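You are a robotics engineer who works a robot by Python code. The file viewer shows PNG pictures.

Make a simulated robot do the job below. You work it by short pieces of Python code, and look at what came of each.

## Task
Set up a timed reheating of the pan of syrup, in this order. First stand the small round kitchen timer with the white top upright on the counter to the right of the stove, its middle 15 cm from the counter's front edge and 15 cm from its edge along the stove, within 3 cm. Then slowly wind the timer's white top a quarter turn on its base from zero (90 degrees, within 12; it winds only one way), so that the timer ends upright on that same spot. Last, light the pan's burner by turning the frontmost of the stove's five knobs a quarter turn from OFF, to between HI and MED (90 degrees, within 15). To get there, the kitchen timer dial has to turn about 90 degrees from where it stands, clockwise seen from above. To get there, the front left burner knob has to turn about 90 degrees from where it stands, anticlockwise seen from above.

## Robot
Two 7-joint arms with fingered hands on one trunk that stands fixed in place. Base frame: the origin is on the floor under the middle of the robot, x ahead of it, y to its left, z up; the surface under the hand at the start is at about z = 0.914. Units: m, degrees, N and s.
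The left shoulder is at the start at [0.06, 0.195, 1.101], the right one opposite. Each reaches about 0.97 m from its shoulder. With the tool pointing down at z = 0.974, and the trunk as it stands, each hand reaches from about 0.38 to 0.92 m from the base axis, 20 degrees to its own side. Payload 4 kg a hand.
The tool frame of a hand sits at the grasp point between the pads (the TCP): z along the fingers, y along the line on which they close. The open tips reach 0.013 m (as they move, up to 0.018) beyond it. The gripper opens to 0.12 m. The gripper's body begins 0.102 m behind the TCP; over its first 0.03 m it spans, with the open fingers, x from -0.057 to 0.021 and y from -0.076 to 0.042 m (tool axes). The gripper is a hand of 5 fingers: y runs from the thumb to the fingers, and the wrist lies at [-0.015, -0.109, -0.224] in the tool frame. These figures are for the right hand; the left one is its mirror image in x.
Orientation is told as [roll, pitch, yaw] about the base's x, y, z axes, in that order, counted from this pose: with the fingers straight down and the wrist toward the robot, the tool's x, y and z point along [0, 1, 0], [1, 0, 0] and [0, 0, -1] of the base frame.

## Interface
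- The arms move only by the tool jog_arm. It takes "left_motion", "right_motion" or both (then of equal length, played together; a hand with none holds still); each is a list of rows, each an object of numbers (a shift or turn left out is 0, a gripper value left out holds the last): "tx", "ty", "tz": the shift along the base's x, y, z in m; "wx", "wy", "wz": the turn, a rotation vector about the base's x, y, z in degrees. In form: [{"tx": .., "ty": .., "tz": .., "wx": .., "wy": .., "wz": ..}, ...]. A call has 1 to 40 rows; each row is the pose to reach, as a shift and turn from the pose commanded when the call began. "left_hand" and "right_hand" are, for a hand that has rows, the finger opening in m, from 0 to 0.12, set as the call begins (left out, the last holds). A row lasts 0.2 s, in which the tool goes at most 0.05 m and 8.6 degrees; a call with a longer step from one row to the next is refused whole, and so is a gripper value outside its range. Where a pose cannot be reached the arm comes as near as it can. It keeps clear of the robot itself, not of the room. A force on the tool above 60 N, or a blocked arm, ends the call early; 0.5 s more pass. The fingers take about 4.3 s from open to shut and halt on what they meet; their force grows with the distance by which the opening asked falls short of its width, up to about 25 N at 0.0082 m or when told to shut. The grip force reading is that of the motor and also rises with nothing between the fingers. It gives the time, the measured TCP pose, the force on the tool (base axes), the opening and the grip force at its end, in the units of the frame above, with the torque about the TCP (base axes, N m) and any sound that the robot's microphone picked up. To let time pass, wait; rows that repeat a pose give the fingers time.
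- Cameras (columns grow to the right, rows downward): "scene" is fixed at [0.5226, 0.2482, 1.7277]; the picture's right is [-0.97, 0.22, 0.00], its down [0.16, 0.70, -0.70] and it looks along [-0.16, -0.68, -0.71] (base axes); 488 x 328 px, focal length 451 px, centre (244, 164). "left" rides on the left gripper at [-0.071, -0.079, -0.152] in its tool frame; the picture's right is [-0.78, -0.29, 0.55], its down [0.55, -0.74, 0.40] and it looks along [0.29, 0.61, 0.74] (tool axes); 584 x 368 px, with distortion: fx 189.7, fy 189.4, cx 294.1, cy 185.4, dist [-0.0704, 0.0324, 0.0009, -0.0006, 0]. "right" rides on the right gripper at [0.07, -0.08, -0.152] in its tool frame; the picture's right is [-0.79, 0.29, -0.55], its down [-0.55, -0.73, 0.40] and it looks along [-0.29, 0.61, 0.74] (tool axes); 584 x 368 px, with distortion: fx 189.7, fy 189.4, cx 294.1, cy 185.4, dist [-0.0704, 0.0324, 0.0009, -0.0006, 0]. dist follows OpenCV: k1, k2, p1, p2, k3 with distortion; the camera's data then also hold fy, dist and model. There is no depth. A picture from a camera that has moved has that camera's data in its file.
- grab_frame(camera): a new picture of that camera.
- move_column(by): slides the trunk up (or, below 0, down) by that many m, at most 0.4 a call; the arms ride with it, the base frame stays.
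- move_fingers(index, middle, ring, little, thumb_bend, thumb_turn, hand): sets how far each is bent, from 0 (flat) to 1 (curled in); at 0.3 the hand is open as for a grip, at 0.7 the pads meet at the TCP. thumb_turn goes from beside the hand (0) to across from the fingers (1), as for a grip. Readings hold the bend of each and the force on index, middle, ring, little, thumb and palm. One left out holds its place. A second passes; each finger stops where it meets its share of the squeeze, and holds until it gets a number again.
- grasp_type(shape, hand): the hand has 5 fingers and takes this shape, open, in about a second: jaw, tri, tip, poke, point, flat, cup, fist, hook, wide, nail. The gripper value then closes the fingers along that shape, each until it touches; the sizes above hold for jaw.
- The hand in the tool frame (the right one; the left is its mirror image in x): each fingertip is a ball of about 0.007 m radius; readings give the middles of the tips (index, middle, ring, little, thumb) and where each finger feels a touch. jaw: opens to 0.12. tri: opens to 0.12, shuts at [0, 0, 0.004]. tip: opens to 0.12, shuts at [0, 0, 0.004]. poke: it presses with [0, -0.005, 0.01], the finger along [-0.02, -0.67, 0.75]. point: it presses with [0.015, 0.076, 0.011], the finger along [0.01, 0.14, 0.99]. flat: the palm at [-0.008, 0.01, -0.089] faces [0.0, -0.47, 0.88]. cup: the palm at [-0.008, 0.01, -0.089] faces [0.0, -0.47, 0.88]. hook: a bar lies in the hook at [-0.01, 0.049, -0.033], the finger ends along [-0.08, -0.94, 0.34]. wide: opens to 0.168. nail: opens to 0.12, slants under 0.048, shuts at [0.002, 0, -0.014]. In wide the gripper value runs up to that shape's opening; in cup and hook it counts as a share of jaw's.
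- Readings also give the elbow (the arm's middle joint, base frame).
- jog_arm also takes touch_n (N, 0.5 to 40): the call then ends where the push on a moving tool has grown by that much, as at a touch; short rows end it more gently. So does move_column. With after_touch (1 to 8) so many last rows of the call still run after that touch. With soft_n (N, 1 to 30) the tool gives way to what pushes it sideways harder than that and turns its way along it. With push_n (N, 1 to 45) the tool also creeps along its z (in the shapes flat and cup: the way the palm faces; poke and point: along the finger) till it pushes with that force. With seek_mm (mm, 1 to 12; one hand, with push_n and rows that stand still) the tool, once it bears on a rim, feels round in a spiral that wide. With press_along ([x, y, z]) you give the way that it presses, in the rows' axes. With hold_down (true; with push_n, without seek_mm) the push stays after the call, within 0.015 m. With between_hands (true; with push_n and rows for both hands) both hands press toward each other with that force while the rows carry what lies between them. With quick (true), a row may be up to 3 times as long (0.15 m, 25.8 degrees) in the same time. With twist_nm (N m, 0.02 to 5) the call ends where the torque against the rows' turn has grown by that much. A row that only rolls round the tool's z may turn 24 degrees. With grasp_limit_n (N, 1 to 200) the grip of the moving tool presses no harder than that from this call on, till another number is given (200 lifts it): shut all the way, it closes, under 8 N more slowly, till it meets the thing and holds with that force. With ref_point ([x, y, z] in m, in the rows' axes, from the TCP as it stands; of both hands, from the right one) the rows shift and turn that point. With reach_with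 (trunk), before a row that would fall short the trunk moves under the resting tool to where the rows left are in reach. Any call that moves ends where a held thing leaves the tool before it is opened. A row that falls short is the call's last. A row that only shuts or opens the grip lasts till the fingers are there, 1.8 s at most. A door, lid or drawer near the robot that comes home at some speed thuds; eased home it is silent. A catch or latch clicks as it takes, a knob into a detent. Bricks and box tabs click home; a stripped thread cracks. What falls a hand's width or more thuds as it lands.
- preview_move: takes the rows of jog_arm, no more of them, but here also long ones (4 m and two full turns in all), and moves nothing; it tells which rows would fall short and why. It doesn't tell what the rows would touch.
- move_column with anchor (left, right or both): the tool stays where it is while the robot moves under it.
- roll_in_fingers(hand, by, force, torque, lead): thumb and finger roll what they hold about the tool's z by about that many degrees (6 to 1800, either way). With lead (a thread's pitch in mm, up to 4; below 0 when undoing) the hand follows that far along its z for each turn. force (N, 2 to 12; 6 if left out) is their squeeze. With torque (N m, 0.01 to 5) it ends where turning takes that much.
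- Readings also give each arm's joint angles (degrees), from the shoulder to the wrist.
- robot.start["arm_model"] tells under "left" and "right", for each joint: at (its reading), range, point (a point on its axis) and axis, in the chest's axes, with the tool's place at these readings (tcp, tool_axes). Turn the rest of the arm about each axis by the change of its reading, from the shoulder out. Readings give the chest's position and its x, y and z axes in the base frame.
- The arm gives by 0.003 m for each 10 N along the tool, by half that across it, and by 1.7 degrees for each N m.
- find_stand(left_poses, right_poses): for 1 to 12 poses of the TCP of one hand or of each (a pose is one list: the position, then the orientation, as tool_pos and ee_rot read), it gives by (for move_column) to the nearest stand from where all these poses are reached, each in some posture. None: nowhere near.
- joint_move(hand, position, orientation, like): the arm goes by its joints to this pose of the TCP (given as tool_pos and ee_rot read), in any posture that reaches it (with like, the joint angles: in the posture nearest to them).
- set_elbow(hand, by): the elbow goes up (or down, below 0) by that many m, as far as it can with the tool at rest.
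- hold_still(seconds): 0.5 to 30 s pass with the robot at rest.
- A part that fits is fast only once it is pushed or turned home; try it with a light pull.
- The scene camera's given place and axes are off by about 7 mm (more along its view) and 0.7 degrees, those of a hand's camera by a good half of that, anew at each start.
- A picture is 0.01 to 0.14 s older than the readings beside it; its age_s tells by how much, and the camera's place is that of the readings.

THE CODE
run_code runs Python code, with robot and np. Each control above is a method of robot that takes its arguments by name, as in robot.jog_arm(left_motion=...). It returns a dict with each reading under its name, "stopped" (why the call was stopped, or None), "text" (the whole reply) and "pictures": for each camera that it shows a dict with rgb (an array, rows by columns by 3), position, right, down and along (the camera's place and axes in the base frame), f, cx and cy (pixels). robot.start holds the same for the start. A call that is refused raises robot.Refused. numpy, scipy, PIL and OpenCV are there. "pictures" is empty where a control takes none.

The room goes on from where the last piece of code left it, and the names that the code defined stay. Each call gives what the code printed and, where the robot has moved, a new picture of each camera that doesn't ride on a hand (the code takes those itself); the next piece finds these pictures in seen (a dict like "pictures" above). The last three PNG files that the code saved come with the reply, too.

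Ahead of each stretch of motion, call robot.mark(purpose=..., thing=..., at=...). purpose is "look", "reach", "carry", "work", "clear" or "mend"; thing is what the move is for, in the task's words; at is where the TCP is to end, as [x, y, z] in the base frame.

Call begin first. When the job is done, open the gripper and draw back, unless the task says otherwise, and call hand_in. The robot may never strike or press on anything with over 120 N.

Request:
begin()

```text
The code runs in /workdir/runs/start0.
time_s: 0.0
left_tool_pos: [0.591, -0.0646, 1.2312]
left_ee_rot: [0.0, 0.1, -0.1]
left_ft_force: [-0.3, 0.3, -0.8]
left_torque: [-0.02, -0.01, -0.02]
left_grip_width: 0.1197
left_finger_force: 0.0
left_shape: jaw
left_bend: [0.3, 0.3, 0.3, 0.3, 0.3, 0.97]
left_finger forces: [0.0, 0.0, 0.1, 0.0, 0.0, 0.1]
left_fingertips: [[-0.0062, 0.0674, 0.0046], [0.0116, 0.0674, 0.0049], [0.0281, 0.0686, -0.0002], [0.0429, 0.0692, -0.0185], [0.0005, -0.0667, 0.0021]]
left_joint angles: [-28.4, 25.8, 21.6, 87.5, -55.0, 65.0, 63.4]
left_elbow: [0.2176, 0.2047, 1.417]
right_tool_pos: [0.4001, -0.4287, 1.2352]
right_ee_rot: [-0.1, 0.1, -0.1]
right_ft_force: [0.8, 0.1, -0.8]
right_torque: [0.0, -0.01, 0.0]
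right_grip_width: 0.1197
right_finger_force: 0.1
right_shape: jaw
right_bend: [0.3, 0.3, 0.3, 0.3, 0.3, 0.97]
right_finger forces: [0.0, 0.1, 0.0, 0.0, 0.0, 0.0]
right_fingertips: [[0.0063, 0.0663, 0.0052], [-0.0106, 0.0671, 0.0049], [-0.0272, 0.0682, 0.0002], [-0.043, 0.069, -0.0183], [0.0003, -0.0672, 0.0023]]
right_joint angles: [18.2, -22.3, 4.6, 106.4, -6.9, 55.2, -18.1]
right_elbow: [-0.0319, -0.2757, 1.4322]
trunk travel left (down, up): [-0.523, 0.067]
chest position: [0.002, -0.002, 1.1003]
chest axes: [[1.0, 0.0002, -0.0011], [-0.0002, 1.0, 0.0009], [0.0011, -0.0009, 1.0]]
at 0 s; pictures: scene
```

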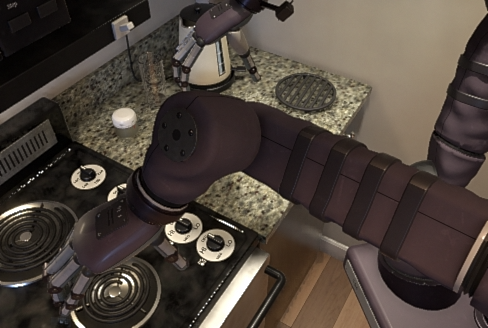

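```python
from PIL import Image
import json
print(robot.start.keys())
print(json.dumps(robot.start["arm_model"],default=str))
def save(p,name,s=2):
    im=Image.fromarray(p['rgb']); im=im.resize((im.width*s,im.height*s),Image.LANCZOS); im.save(name)
P={}
for c in ['scene','left','right']:
    r=robot.grab_frame(camera=c)
    p=r['pictures'][c]; P[c]=p
    print(c,{k:v for k,v in p.items() if k!='rgb'})
    save(p,c+'.png',3 if c=='scene' else 2)
```

```text
dict_keys(['stopped', 'text', 'time_s', 'left_tool_pos', 'left_ee_rot', 'left_ft_force', 'left_torque', 'left_grip_width', 'left_finger_force', 'left_shape', 'left_bend', 'left_finger forces', 'left_fingertips', 'left_joint angles', 'left_elbow', 'right_tool_pos', 'right_ee_rot', 'right_ft_force', 'right_torque', 'right_grip_width', 'right_finger_force', 'right_shape', 'right_bend', 'right_finger forces', 'right_fingertips', 'right_joint angles', 'right_elbow', 'trunk travel left (down, up)', 'chest position', 'chest axes', 'pictures', 'arm_model'])
{"left": {"at": [-28.4, 25.84, 21.58, 87.48, -54.96, 65.01, 63.38], "range": [[-129.0, 129.0], [-84.0, 118.0], [-147.0, 147.0], [2.0, 147.0], [-164.0, 164.0], [-115.0, 115.0], [-172.0, 172.0]], "point": [[0.059, 0.1385, -0.1559], [0.0588, 0.1957, 0.0002], [0.0992, 0.2078, 0.0971], [0.2147, 0.2053, 0.3182], [0.2935, 0.1192, 0.3425], [0.4788, -0.0469, 0.3554], [0.521, -0.047, 0.2996]], "axis": [[-0.001, 0.3438, 0.9391], [0.4759, 0.826, -0.3019], [-0.3825, -0.1147, -0.9168], [0.7339, 0.5652, -0.3769], [-0.5776, 0.8111, 0.0916], [0.714, 0.4477, 0.5384], [-0.6027, 0.0016, 0.798]], "slides": [false, false, false, false, false, false, false], "tcp": [0.5876, -0.0623, 0.1319], "tool_axes": [[0.0013, 1.0, -0.001], [1.0, -0.0013, 0.0011], [0.0011, -0.001, -1.0]]}, "right": {"at": [18.24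, -22.27, 4.65, 106.36, -6.89, 55.23, -18.15], "range": [[-129.0, 129.0], [-84.0, 118.0], [-147.0, 147.0], [2.0, 147.0], [-164.0, 164.0], [-115.0, 115.0], [-172.0, 172.0]], "point": [[0.059, -0.1368, -0.1556], [0.0588, -0.1936, 0.0005], [0.0207, -0.2153, 0.0967], [-0.0344, -0.2782, 0.3317], [0.0715, -0.3182, 0.3694], [0.2877, -0.4417, 0.3611], [0.3299, -0.4418, 0.3052]], "axis": [[0.001, 0.342, -0.9397], [0.3127, 0.8925, 0.3252], [-0.3609, -0.205, 0.9098], [0.2405, 0.9221, 0.3032], [0.9663, -0.2571, 0.0157], [0.2498, 0.9501, 0.1867], [0.6027, -0.0016, -0.798]], "slides": [false, false, false, false, false, false, false], "tcp": [0.3966, -0.4271, 0.1375], "tool_axes": [[0.0014, 1.0, -0.001], [1.0, -0.0014, 0.0011], [0.0011, -0.001, -1.0]]}}
scene {'position': array([0.5226, 0.2482, 1.7277]), 'right': array([-0.9749,  0.2228,  0.    ]), 'down': array([ 0.1591,  0.6962, -0.7   ]), 'along': array([-0.1559, -0.6824, -0.7142]), 'f': 450.6, 'cx': 244.0, 'cy': 164.0, 'age_s': 0.046}
left {'position': array([ 0.5129, -0.1353,  1.3826]), 'right': array([-0.2905, -0.7844, -0.5481]), 'down': array([-0.736 ,  0.5492, -0.3958]), 'along': array([ 0.6115,  0.2884, -0.7368]), 'f': 189.7, 'cx': 294.1, 'cy': 185.4, 'fy': 189.4, 'dist': array([-0.0704,  0.0324,  0.0009, -0.0006,  0.    ]), 'model': 'radial', 'age_s': 0.047}
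right {'position': array([ 0.3198, -0.3577,  1.3879]), 'right': array([ 0.2904, -0.7856,  0.5464]), 'down': array([-0.7363, -0.5482, -0.3967]), 'along': array([ 0.6112, -0.2872, -0.7377]), 'f': 189.7, 'cx': 294.1, 'cy': 185.4, 'fy': 189.4, 'dist': array([-0.0704,  0.0324,  0.0009, -0.0006,  0.    ]), 'model': 'radial', 'age_s': 0.038}
at 0 s; pictures: scene.png, left.png, right.png
```

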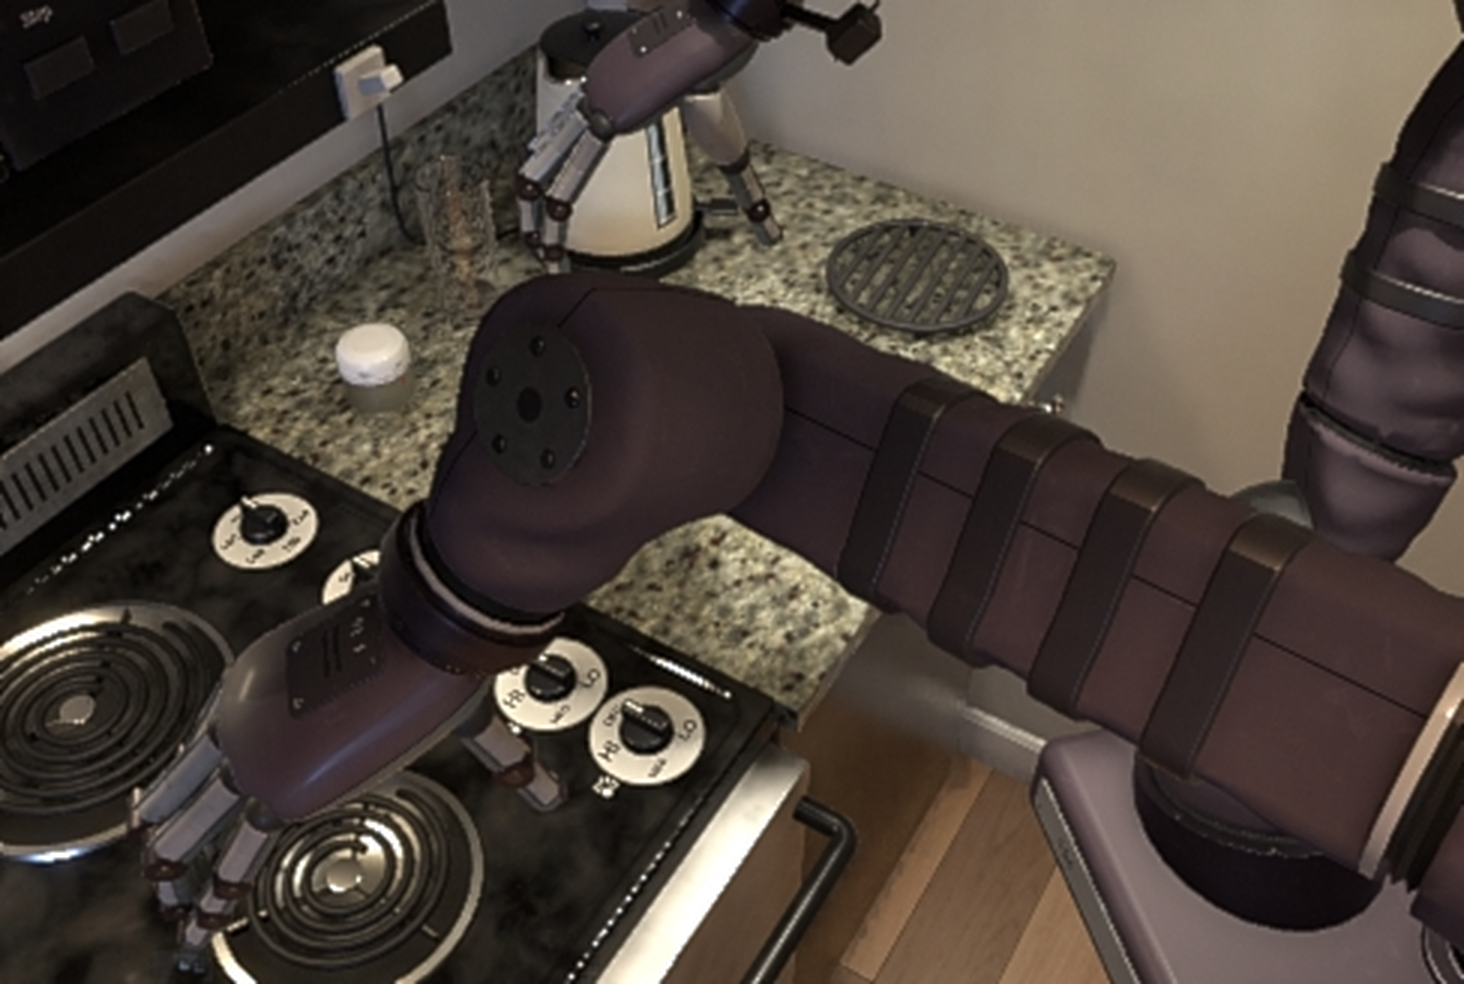

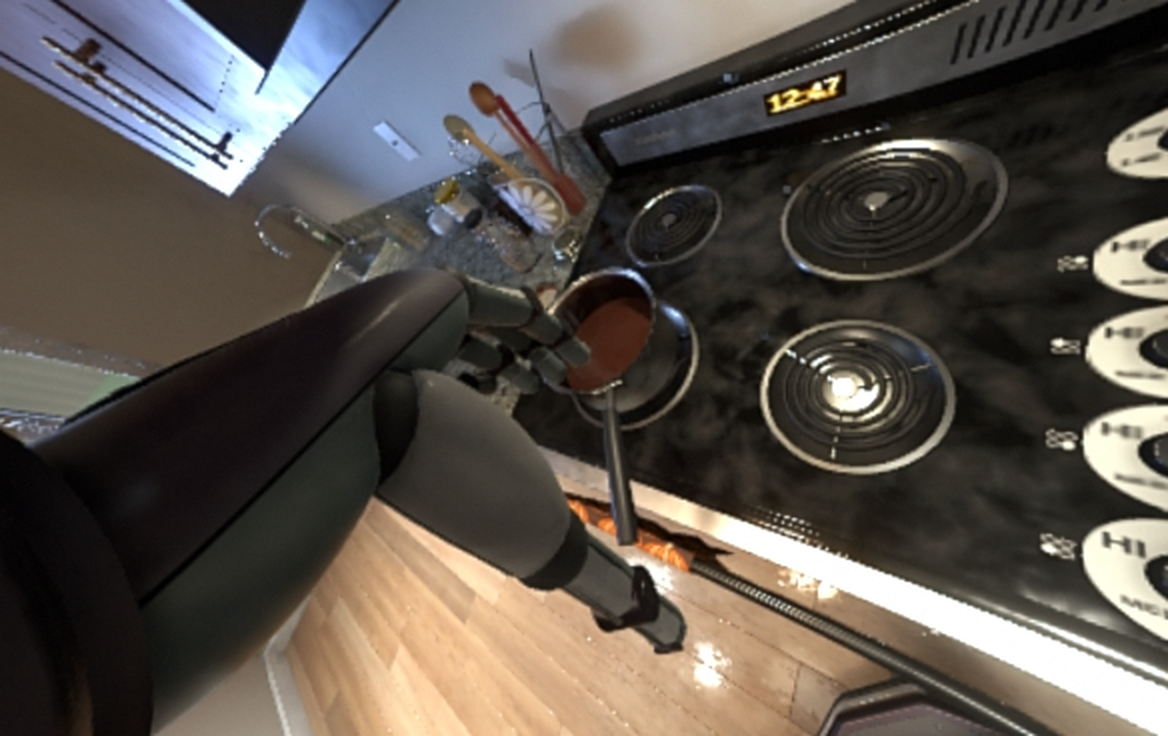

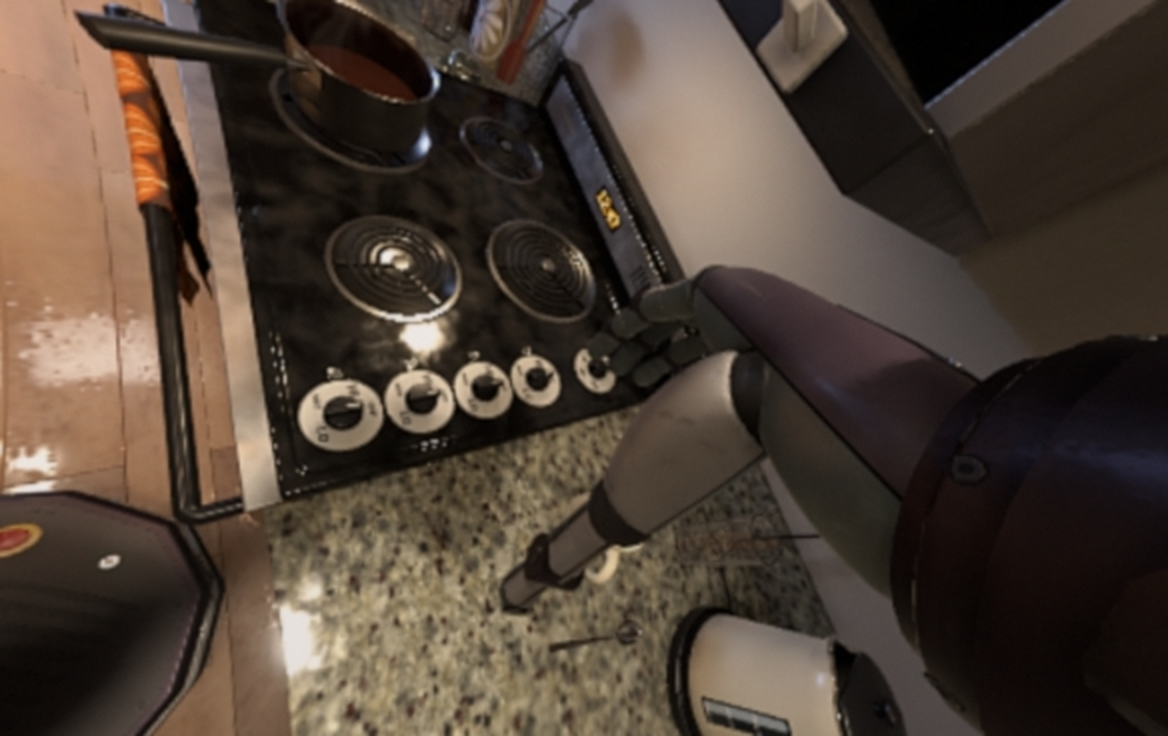

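```python
import cv2
from scipy.spatial.transform import Rotation as Rot
def ray(p,u,v):
    if 'dist' in p:
        K=np.array([[p['f'],0,p['cx']],[0,p['fy'],p['cy']],[0,0,1]])
        x,y=cv2.undistortPointsIter(np.array([[[u,v]]],float),K,np.array(p['dist']),None,None,(3,100,1e-9))[0,0]
    else:
        x=(u-p['cx'])/p['f']; y=(v-p['cy'])/p['f']
    d=x*p['right']+y*p['down']+p['along']
    return np.array(p['position']),d/np.linalg.norm(d)
def onz(p,u,v,z):
    o,d=ray(p,u,v); return o+d*(z-o[2])/d[2]
def proj(p,X):
    X=np.atleast_2d(np.array(X,float))-p['position']
    c=np.stack([X@p['right'],X@p['down'],X@p['along']],1)
    if 'dist' in p:
        K=np.array([[p['f'],0,p['cx']],[0,p['fy'],p['cy']],[0,0,1]])
        return cv2.projectPoints(c,np.zeros(3),np.zeros(3),K,np.array(p['dist']))[0][:,0]
    return np.stack([p['cx']+p['f']*c[:,0]/c[:,2],p['cy']+p['f']*c[:,1]/c[:,2]],1)
def tri(obs):
    A=np.zeros((3,3));b=np.zeros(3);rs=[]
    for p,u,v in obs:
        o,d=ray(p,u,v);M=np.eye(3)-np.outer(d,d);A+=M;b+=M@o;rs.append((o,M))
    X=np.linalg.solve(A,b)
    return X,[np.linalg.norm(M@(X-o)) for o,M in rs]
def crop(p,box,name,s=8,grid=10,gamma=1.0):
    from PIL import ImageDraw
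    x0,y0,x1,y1=box
    a=p['rgb'][y0:y1,x0:x1]
    a=(255*(a/255.)**gamma).astype(np.uint8)
    im=Image.fromarray(a).resize(((x1-x0)*s,(y1-y0)*s),Image.BICUBIC)
    d=ImageDraw.Draw(im)
    if grid:
        for x in range((x0//grid+1)*grid,x1,grid):
            X=(x-x0+.5)*s; d.line([(X,0),(X,8)],fill=(255,255,0)); d.text((X+2,8),str(x),fill=(255,255,0))
        for y in range((y0//grid+1)*grid,y1,grid):
            Y=(y-y0+.5)*s; d.line([(0,Y),(8,Y)],fill=(255,255,0)); d.text((10,Y-4),str(y),fill=(255,255,0))
    im.save(name); return im
np.set_printoptions(precision=4,suppress=True)
S,Rr,Lf=P['scene'],P['right'],P['left']
crop(S,(90,40,170,150),'a.png',10)
crop(S,(150,160,300,290),'b.png',8)
crop(Rr,(110,160,340,368),'c.png',5)
for n,(u,v) in dict(corner=(268,238),ce=(290,202),cfar=(371,87),sback=(73,142),s2=(195,201),knob1=(215.5,245),knob2=(183,228),timer=(127,132)).items():
    print(n,onz(S,u,v,0.914))
for n,(u,v) in dict(corner=(131,255),ce=(146,366),s2=(310,204),knob1=(170,207),knob2=(210,200),timer=(300,283)).items():
    print(n,onz(Rr,u,v,0.914))
```

```text
corner [ 0.3443 -0.2976  0.914 ]
ce [ 0.2679 -0.3842  0.914 ]
cfar [-0.104  -0.7626  0.914 ]
sback [ 0.7695 -0.7102  0.914 ]
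s2 [ 0.4838 -0.4366  0.914 ]
knob1 [ 0.459  -0.3052  0.914 ]
knob2 [ 0.5213 -0.3655  0.914 ]
timer [ 0.6278 -0.7188  0.914 ]
corner [ 0.3448 -0.2873  0.914 ]
ce [ 0.2162 -0.4165  0.914 ]
s2 [ 0.685  -0.6216  0.914 ]
knob1 [ 0.4561 -0.2853  0.914 ]
knob2 [ 0.5178 -0.3471  0.914 ]
timer [ 0.4398 -0.6637  0.914 ]
at 0 s; pictures: a.png, b.png, c.png
```

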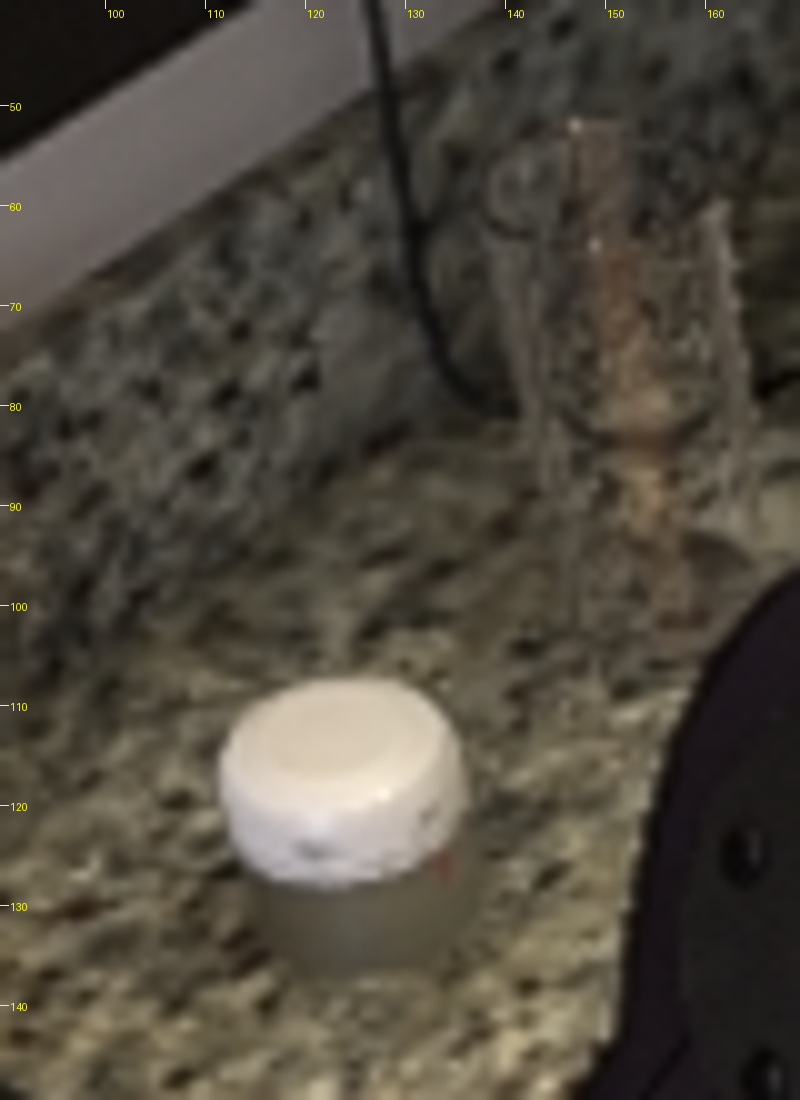

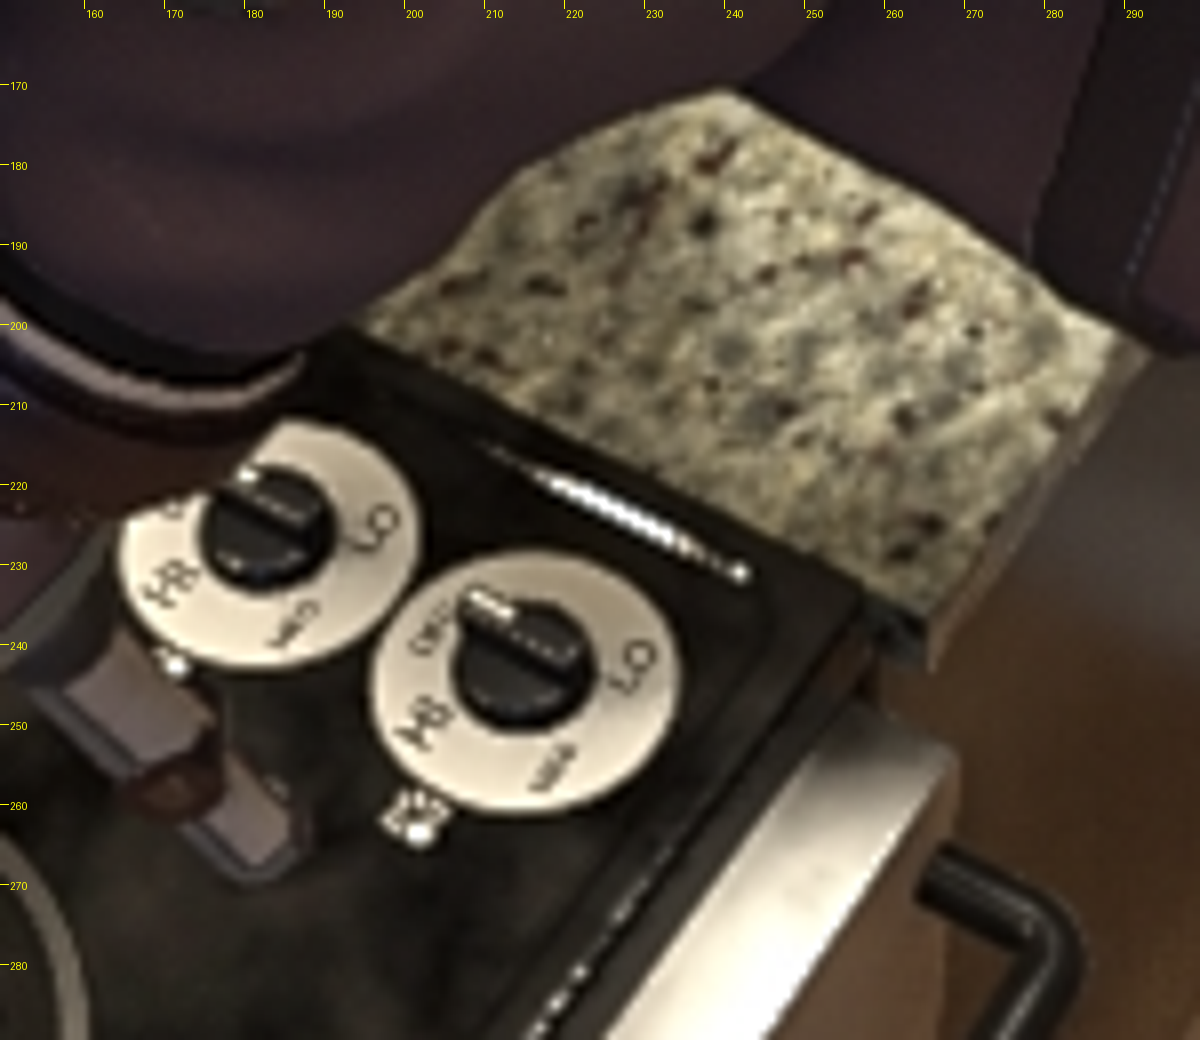

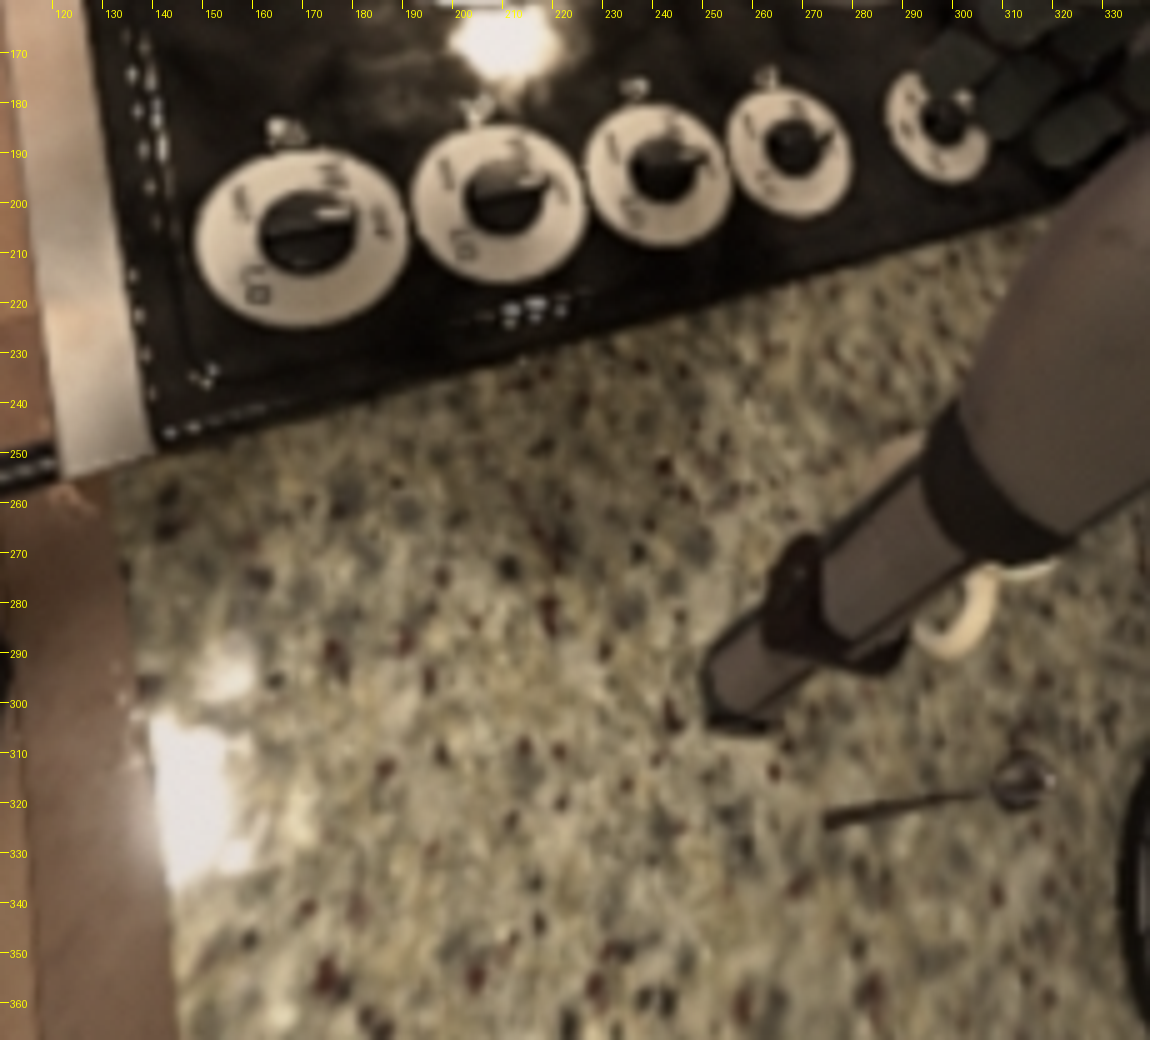

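```python
crop(S,(0,0,244,164),'a.png',6,gamma=0.55)
crop(Rr,(292,0,584,368),'b.png',4,grid=20,gamma=0.55)
crop(Lf,(0,0,320,160),'c.png',4,grid=20,gamma=0.8)
print('knob dial1',tri([(S,215,244.5),(Rr,170,207)]))
print('knob dial2',tri([(S,183,227.5),(Rr,209.5,200)]))
print('icon',tri([(S,201,261),(Rr,167,186),(Lf,528.5,272)]))
print('burner FR',tri([(S,115,291),(Rr,198,129.5),(Lf,423,194)]))
print('burner BR',tri([(S,24,237),(Rr,273,132),(Lf,437.5,101)]))
print('stove corner',tri([(S,257.5,233),(Rr,141.5,249.5)]))
print('counter corner',tri([(S,265,237),(Rr,131,252.5)]))
```

```text
knob dial1 (array([ 0.4561, -0.2904,  0.9333]), [np.float64(0.005893112117926463), np.float64(0.005893112117926551)])
knob dial2 (array([ 0.5159, -0.3493,  0.9315]), [np.float64(0.006286177275168802), np.float64(0.00628617727516874)])
icon (array([ 0.4894, -0.2577,  0.9363]), [np.float64(0.007049672119308977), np.float64(0.003880846216736847), np.float64(0.003942147113103868)])
burner FR (array([ 0.6598, -0.2218,  0.9459]), [np.float64(0.006914175181467352), np.float64(0.005712391627853315), np.float64(0.004703815912459174)])
burner BR (array([ 0.8429, -0.3929,  0.9395]), [np.float64(0.008564162352412289), np.float64(0.008462384384075228), np.float64(0.006249186830605191)])
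stove corner (array([ 0.3627, -0.2997,  0.9345]), [np.float64(0.00499201662551307), np.float64(0.004992016625513112)])
counter corner (array([ 0.3506, -0.2883,  0.9321]), [np.float64(0.0034569712045711366), np.float64(0.0034569712045710212)])
at 0 s; pictures: a.png, b.png, c.png
```

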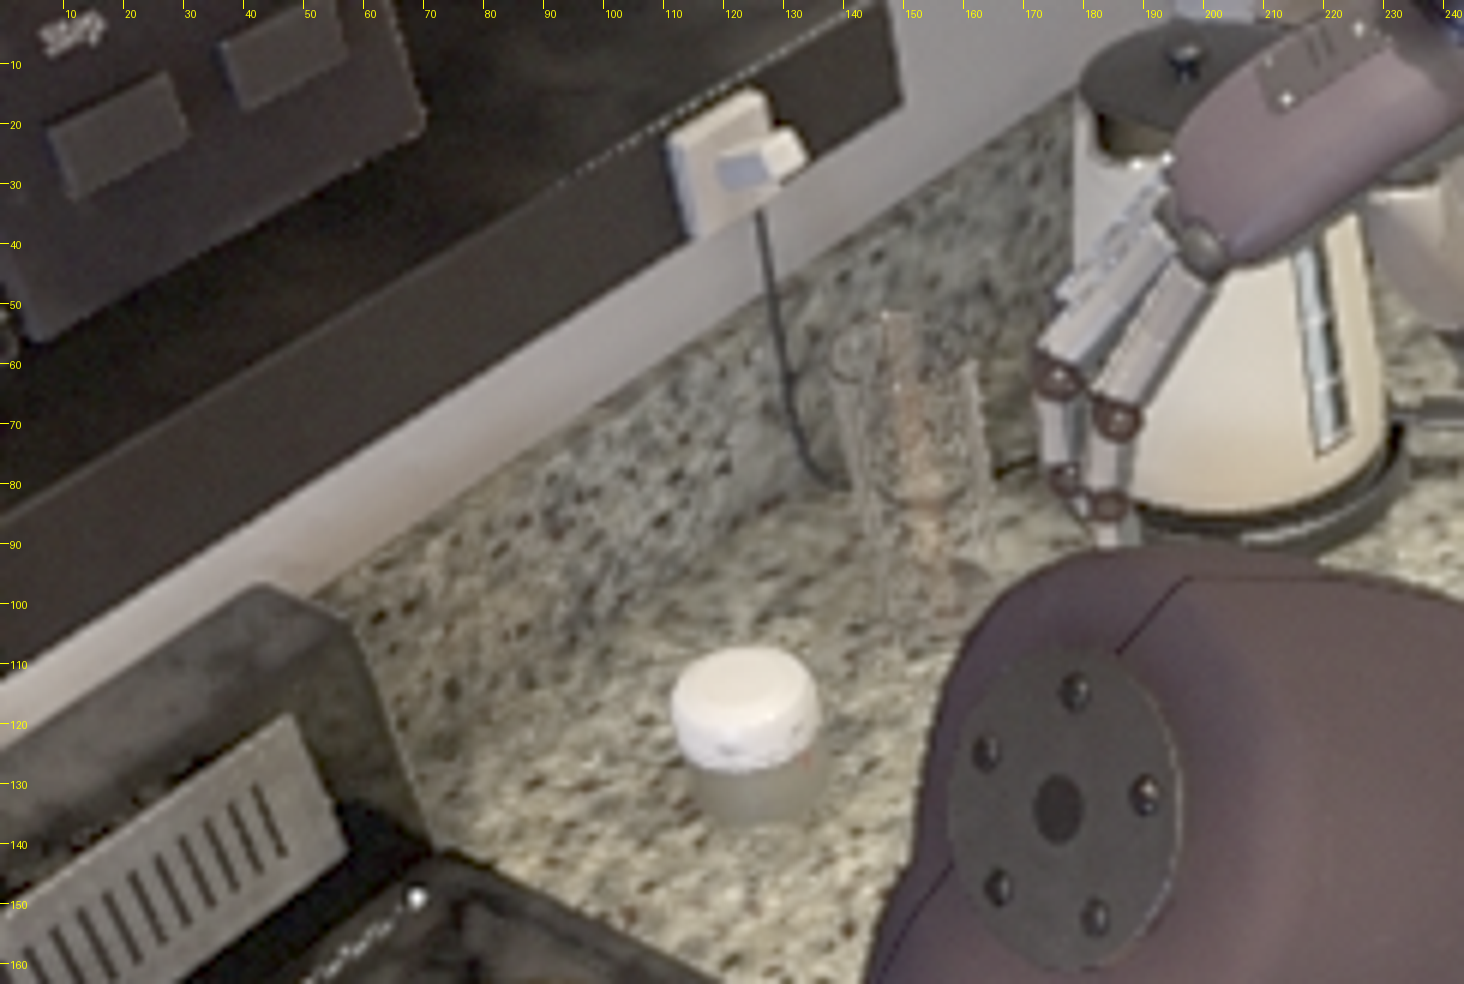

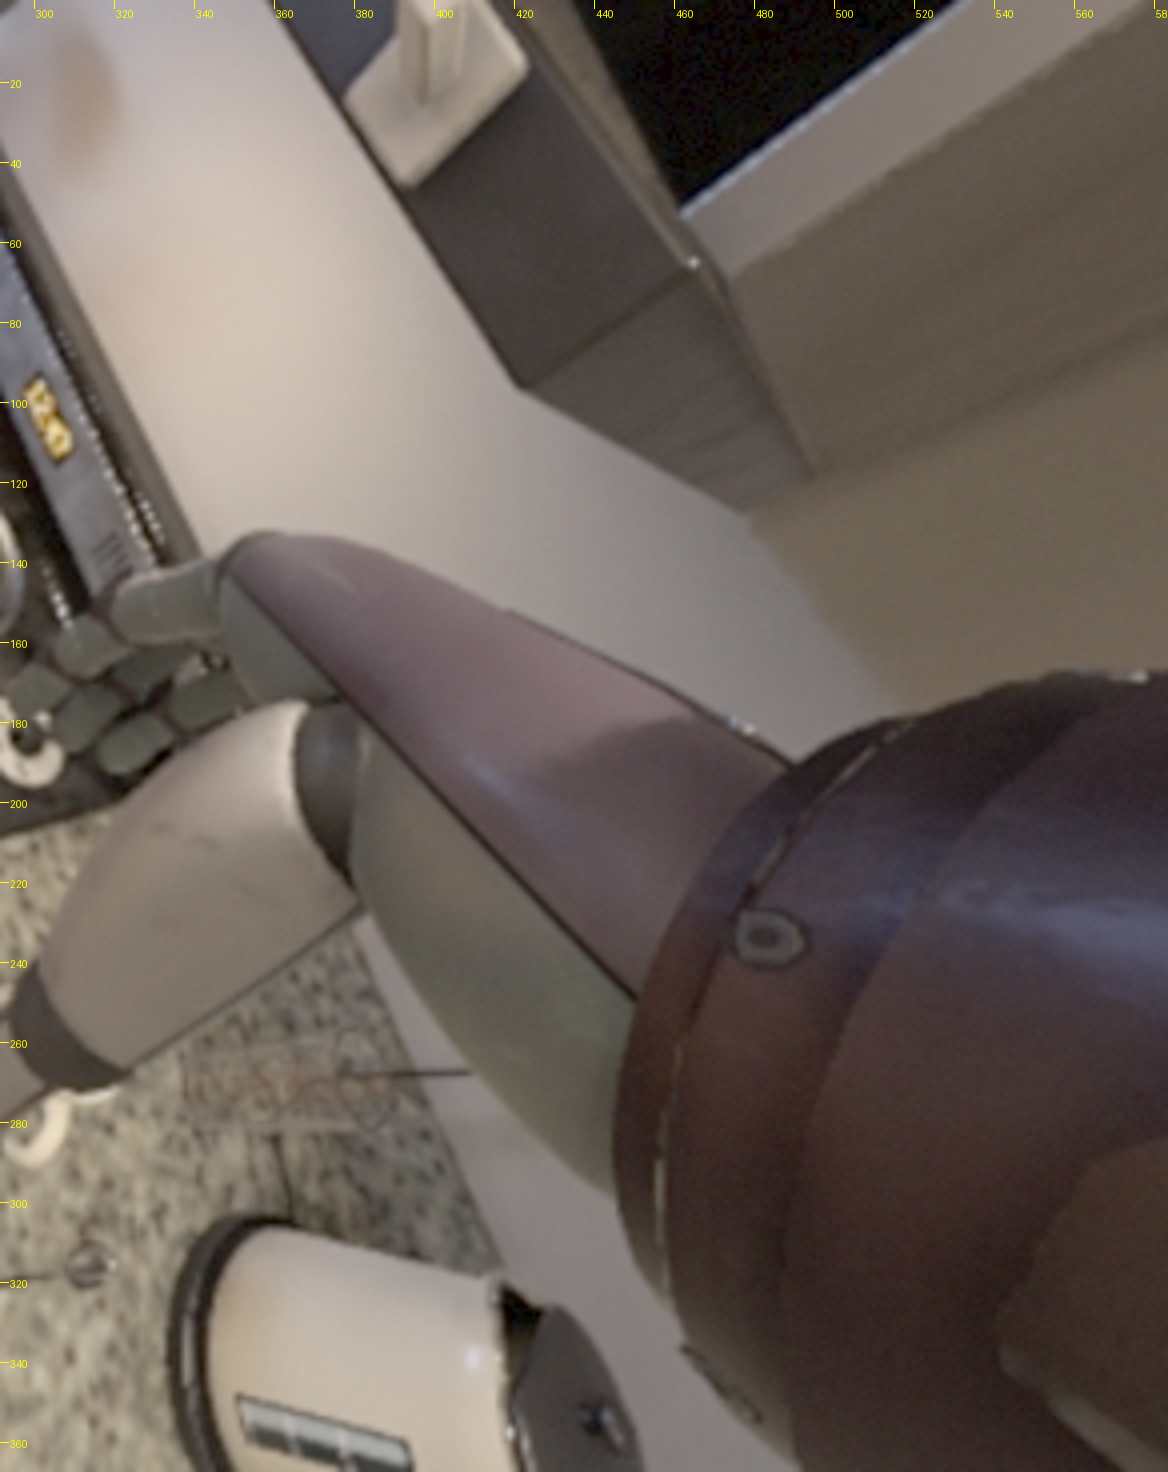

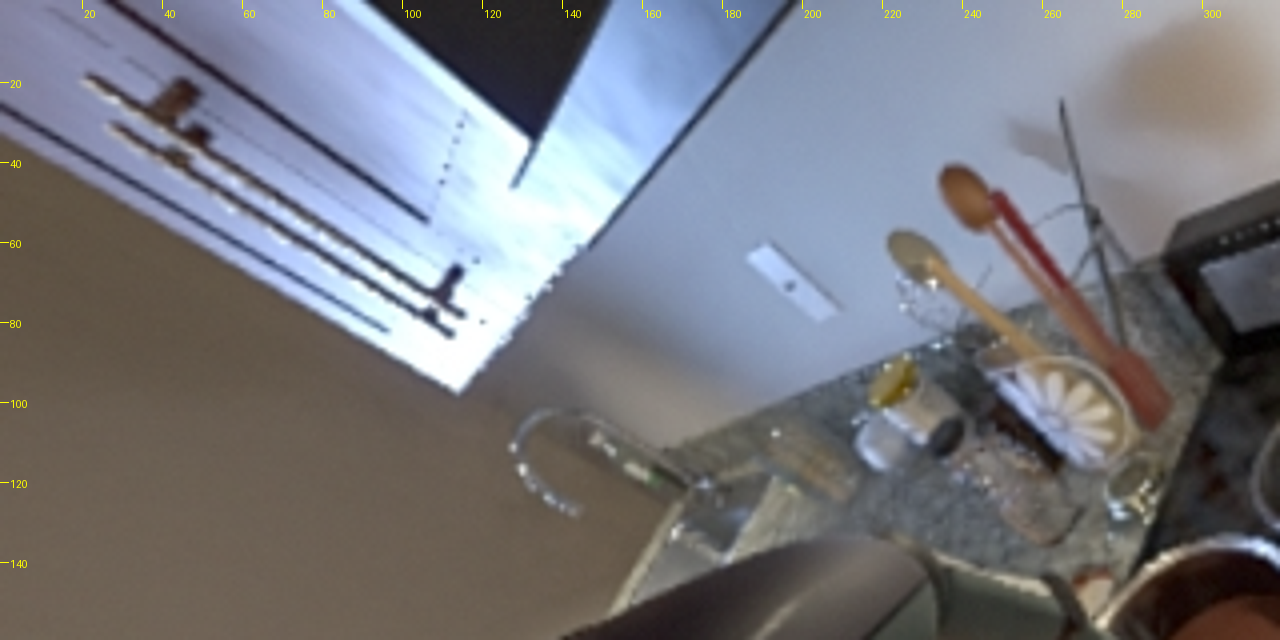

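```python
C=np.array([0.35,-0.295]); bb=np.array([1,-1])/2**.5; rr=np.array([-1,-1])/2**.5
def st(X): X=np.array(X); return np.array([(X[:2]-C)@bb,(X[:2]-C)@rr,X[2]])
X,e=tri([(S,150,17),(Rr,465,65)]);print('mw corner',X,st(X),e)
X,e=tri([(S,197,9),(Rr,440,354)]);print('kettle knob',X,st(X),e)
X,e=tri([(S,149,53),(Rr,388,271)]);print('stick top',X,st(X),e)
for n,p,u,v,z in [('glass',S,156,102,.914),('glassR',Rr,345,271,.914),('timer top',S,123.3,113.5,.975),('timer base',S,126,129,.914),('mughandle',Rr,298,287,.96),('spoon',Rr,313,316,.914),('spoon2',Rr,275,324,.914),('backsplash',S,120,86,.914),('trivet',S,306,92,.925)]:
    X=onz(p,u,v,z);print(n,X,st(X))
print(proj(S,[[0.35,-0.507,0.914],[0.35,-0.507,0.975]]),proj(Rr,[[0.35,-0.507,0.914],[0.628,-0.719,0.95]]))
for yaw in [-45,-20]:
    print(robot.find_stand(right_poses=[[0.628,-0.715,0.94,0,0,yaw]])['text'])
print(robot.find_stand(right_poses=[[0.35,-0.507,0.96,0,0,y] for y in (15,0,-30,-60,-90,-105)])['text'])
print(robot.find_stand(right_poses=[[0.456,-0.29,0.95,0,0,y] for y in (45,75,105,135)])['text'])
print(robot.find_stand(right_poses=[[0.456,-0.29,0.95,0,0,y] for y in (-135,-105,-75,-45)])['text'])
print(robot.find_stand(left_poses=[[0.456,-0.29,0.95,0,0,y] for y in (-135,-105,-75,-45)])['text'])
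```

```text
mw corner [ 0.5171 -0.4474  1.3848] [ 0.2259 -0.0104  1.3848] [np.float64(0.009741460327085215), np.float64(0.009741460327085172)]
kettle knob [ 0.3864 -0.9384  1.1237] [0.4807 0.4292 1.1237] [np.float64(0.00862602585446276), np.float64(0.008626025854462623)]
stick top [ 0.5342 -0.8416  1.0646] [0.5168 0.2563 1.0646] [np.float64(0.006645961081153565), np.float64(0.0066459610811535775)]
glass [ 0.5392 -0.8339  0.914 ] [0.5149 0.2473 0.914 ]
glassR [ 0.5363 -0.8211  0.914 ] [0.5038 0.2402 0.914 ]
timer top [ 0.6261 -0.7228  0.975 ] [0.4977 0.1073 0.975 ]
timer base [ 0.6299 -0.732   0.914 ] [0.5069 0.111  0.914 ]
mughandle [ 0.4177 -0.6314  0.96  ] [0.2857 0.19   0.96  ]
spoon [ 0.3788 -0.7299  0.914 ] [0.3279 0.2871 0.914 ]
spoon2 [ 0.3315 -0.626   0.914 ] [0.221  0.2471 0.914 ]
backsplash [ 0.639  -0.9376  0.914 ] [0.6588 0.25   0.914 ]
trivet [ 0.1022 -0.7686  0.925 ] [0.1596 0.5101 0.925 ]
[[244.0037 170.5617]
 [244.0038 153.0083]] [[234.2001 296.8215]
 [335.1523 229.7138]]
by: 0.0
by: 0.0
by: 0.0
by: 0.0
by: 0.0
by: 0.0
at 0 s; pictures: scene
```

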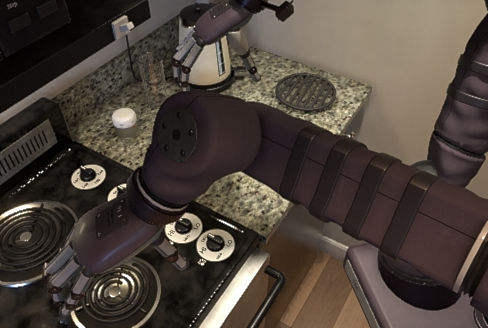

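```python
R0=np.array([[0,1,0],[1,0,0],[0,0,-1.]]).T
def Rtool(rpy): return Rot.from_euler('xyz',rpy,degrees=True).as_matrix()@R0
def W(b,r,z): return np.array([*(C+b*bb+r*rr),z])
def camat(hand,pos,rpy):
    p0=P[hand]; Ra=Rtool(robot.start[hand+'_ee_rot']); t0=np.array(robot.start[hand+'_tool_pos'])
    D=Rtool(rpy)@Ra.T
    q=dict(p0); q['position']=np.array(pos)+D@(p0['position']-t0)
    for k in ['right','down','along']: q[k]=D@p0[k]
    return q
from scipy.interpolate import PchipInterpolator, CubicSpline
cmd={h:(np.array(robot.start[h+'_tool_pos']),np.array(robot.start[h+'_ee_rot'],float)) for h in ['left','right']}
def path(hand,wps,v=0.035,w=7.5,n=None,ease=True):
    p0,e0=cmd[hand]
    Q=np.array([np.r_[p0,e0]]+[np.r_[p,e] for p,e in wps])
    d=np.maximum(np.linalg.norm(np.diff(Q[:,:3],axis=0),axis=1)/v,np.linalg.norm(np.diff(Q[:,3:],axis=0),axis=1)/w)
    s=np.r_[0,np.cumsum(np.maximum(d,1e-3))]
    f=PchipInterpolator(s,Q)
    if n is None: n=int(np.ceil(s[-1]))+(2 if ease else 0)
    sp=np.ones(n)
    if ease and n>=4: sp[0]=sp[-1]=0.33; sp[1]=sp[-2]=0.7
    t=np.cumsum(sp)/sp.sum()*s[-1]
    rows=[];Ra=Rot.from_euler('xyz',e0,degrees=True)
    for q in f(np.minimum(t,s[-1])):
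        rv=(Rot.from_euler('xyz',q[3:],degrees=True)*Ra.inv()).as_rotvec(degrees=True)
        rows.append(dict(zip(['tx','ty','tz','wx','wy','wz'],map(float,np.r_[q[:3]-p0,rv]))))
    return rows
def show(r,h='right'):
    print('t',r['time_s'],'stopped',r['stopped'])
    for k in ['tool_pos','ee_rot','ft_force','torque','grip_width','finger_force','finger forces','fingertips','joint angles','elbow']:
        print(' ',k,r.get(h+'_'+k))
    for k in r:
        if k not in robot.start: print(' *',k,r[k])
def go(hand,wps,v=0.035,w=7.5,n=None,ease=True,opening=None,**kw):
    rows=path(hand,wps,v,w,n,ease)
    a={hand+'_motion':rows}
    if opening is not None: a[hand+'_hand']=opening
    r=robot.jog_arm(**a,**kw)
    if r['stopped'] is None and not any(k in kw for k in ['push_n','soft_n','touch_n','twist_nm']):
        cmd[hand]=(np.array(wps[-1][0],float),np.array(wps[-1][1],float))
    else:
        cmd[hand]=(np.array(r[hand+'_tool_pos']),np.array(r[hand+'_ee_rot'],float))
    return r
def grab(c): return robot.grab_frame(camera=c)['pictures'][c]
for b,r_,z,y in [(0.22,0.07,1.10,-40),(0.25,0.05,1.08,-45),(0.3,0.05,1.06,-45),(0.4,0.07,1.05,-45),(0.47,0.1,1.04,-45),(0.22,0.07,1.10,-30),(0.25,0.05,1.08,-55)]:
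    q=camat('right',W(b,r_,z),[0,0,y])
    print(b,r_,z,y,proj(q,[W(.5,.108,.95),W(.33,.14,1.0),W(0,0,.914),W(.15,.15,.914)]).round().tolist())
rows=path('right',[(W(.24,.06,1.085),[0,0,-40]),(W(.45,.1,1.045),[0,0,-45]),(W(.5,.108,1.01),[0,0,-45]),(W(.5,.108,.94),[0,0,-45])])
print(len(rows),robot.preview_move(right_motion=rows)['text'])
```

```text
0.22 0.07 1.1 -40 [[311.0, 159.0], [313.0, 212.0], [-48.0, 505.0], [250.0, 318.0]]
0.25 0.05 1.08 -45 [[312.0, 160.0], [322.0, 223.0], [-204.0, 818.0], [263.0, 344.0]]
0.3 0.05 1.06 -45 [[313.0, 171.0], [324.0, 249.0], [-3031.0, 4783.0], [254.0, 399.0]]
0.4 0.07 1.05 -45 [[294.0, 201.0], [297.0, 326.0], [-34464710.0, 48207887.0], [137.0, 757.0]]
0.47 0.1 1.04 -45 [[267.0, 227.0], [246.0, 431.0], [731783.0, -964876.0], [-1885.0, 6241.0]]
0.22 0.07 1.1 -30 [[324.0, 173.0], [318.0, 224.0], [-69.0, 449.0], [239.0, 324.0]]
0.25 0.05 1.08 -55 [[298.0, 147.0], [317.0, 211.0], [-55.0, 769.0], [276.0, 332.0]]
18 every row is in reach
right fingertips at the last pose, as now bent (base frame): [[0.677, -0.767, 0.937], [0.665, -0.779, 0.937], [0.654, -0.792, 0.942], [0.644, -0.803, 0.96], [0.578, -0.676, 0.94]]
at 0 s; pictures: scene
```

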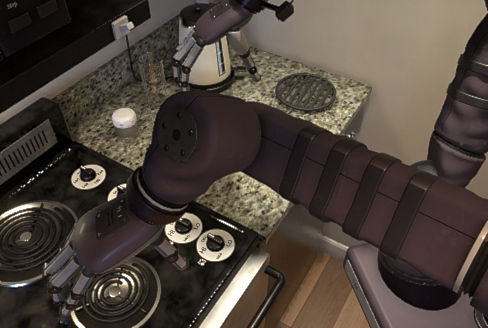

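```python
robot.mark(purpose='reach',thing='kitchen timer',at=[0.627,-0.722,0.935])
r=robot.grasp_type(shape='tri',hand='right')
cmd['right']=(np.array(robot.start['right_tool_pos']),np.array([0,0,0.]))
r=go('right',[(W(.215,.07,1.095),[0,0,-45])]); show(r)
R1=grab('right'); S1=grab('scene'); save(R1,'a.png',2); save(S1,'b.png',3)
```

```text
t 3.1 stopped None
  tool_pos [0.4519, -0.4967, 1.0955]
  ee_rot [0.3, 0.0, -45.0]
  ft_force [-0.3, 0.1, -1.1]
  torque [-0.02, -0.02, 0.02]
  grip_width 0.1199
  finger_force 0.1
  finger forces [0.1, 0.1, 0.0, 0.1, 0.0, 0.1]
  fingertips [[0.009, 0.0669, 0.0048], [-0.0078, 0.0662, 0.0054], [-0.0237, -0.0102, -0.0652], [-0.0364, -0.0114, -0.0728], [-0.0003, -0.067, 0.0013]]
  joint angles [52.9, -11.3, 29.8, 124.9, -51.7, 29.3, 56.9]
  elbow [0.0532, -0.2779, 1.4461]
 * right joints allow a turn about the tool's z of [130.0, -180.0]
at 3 s; pictures: scene, a.png, b.png
```

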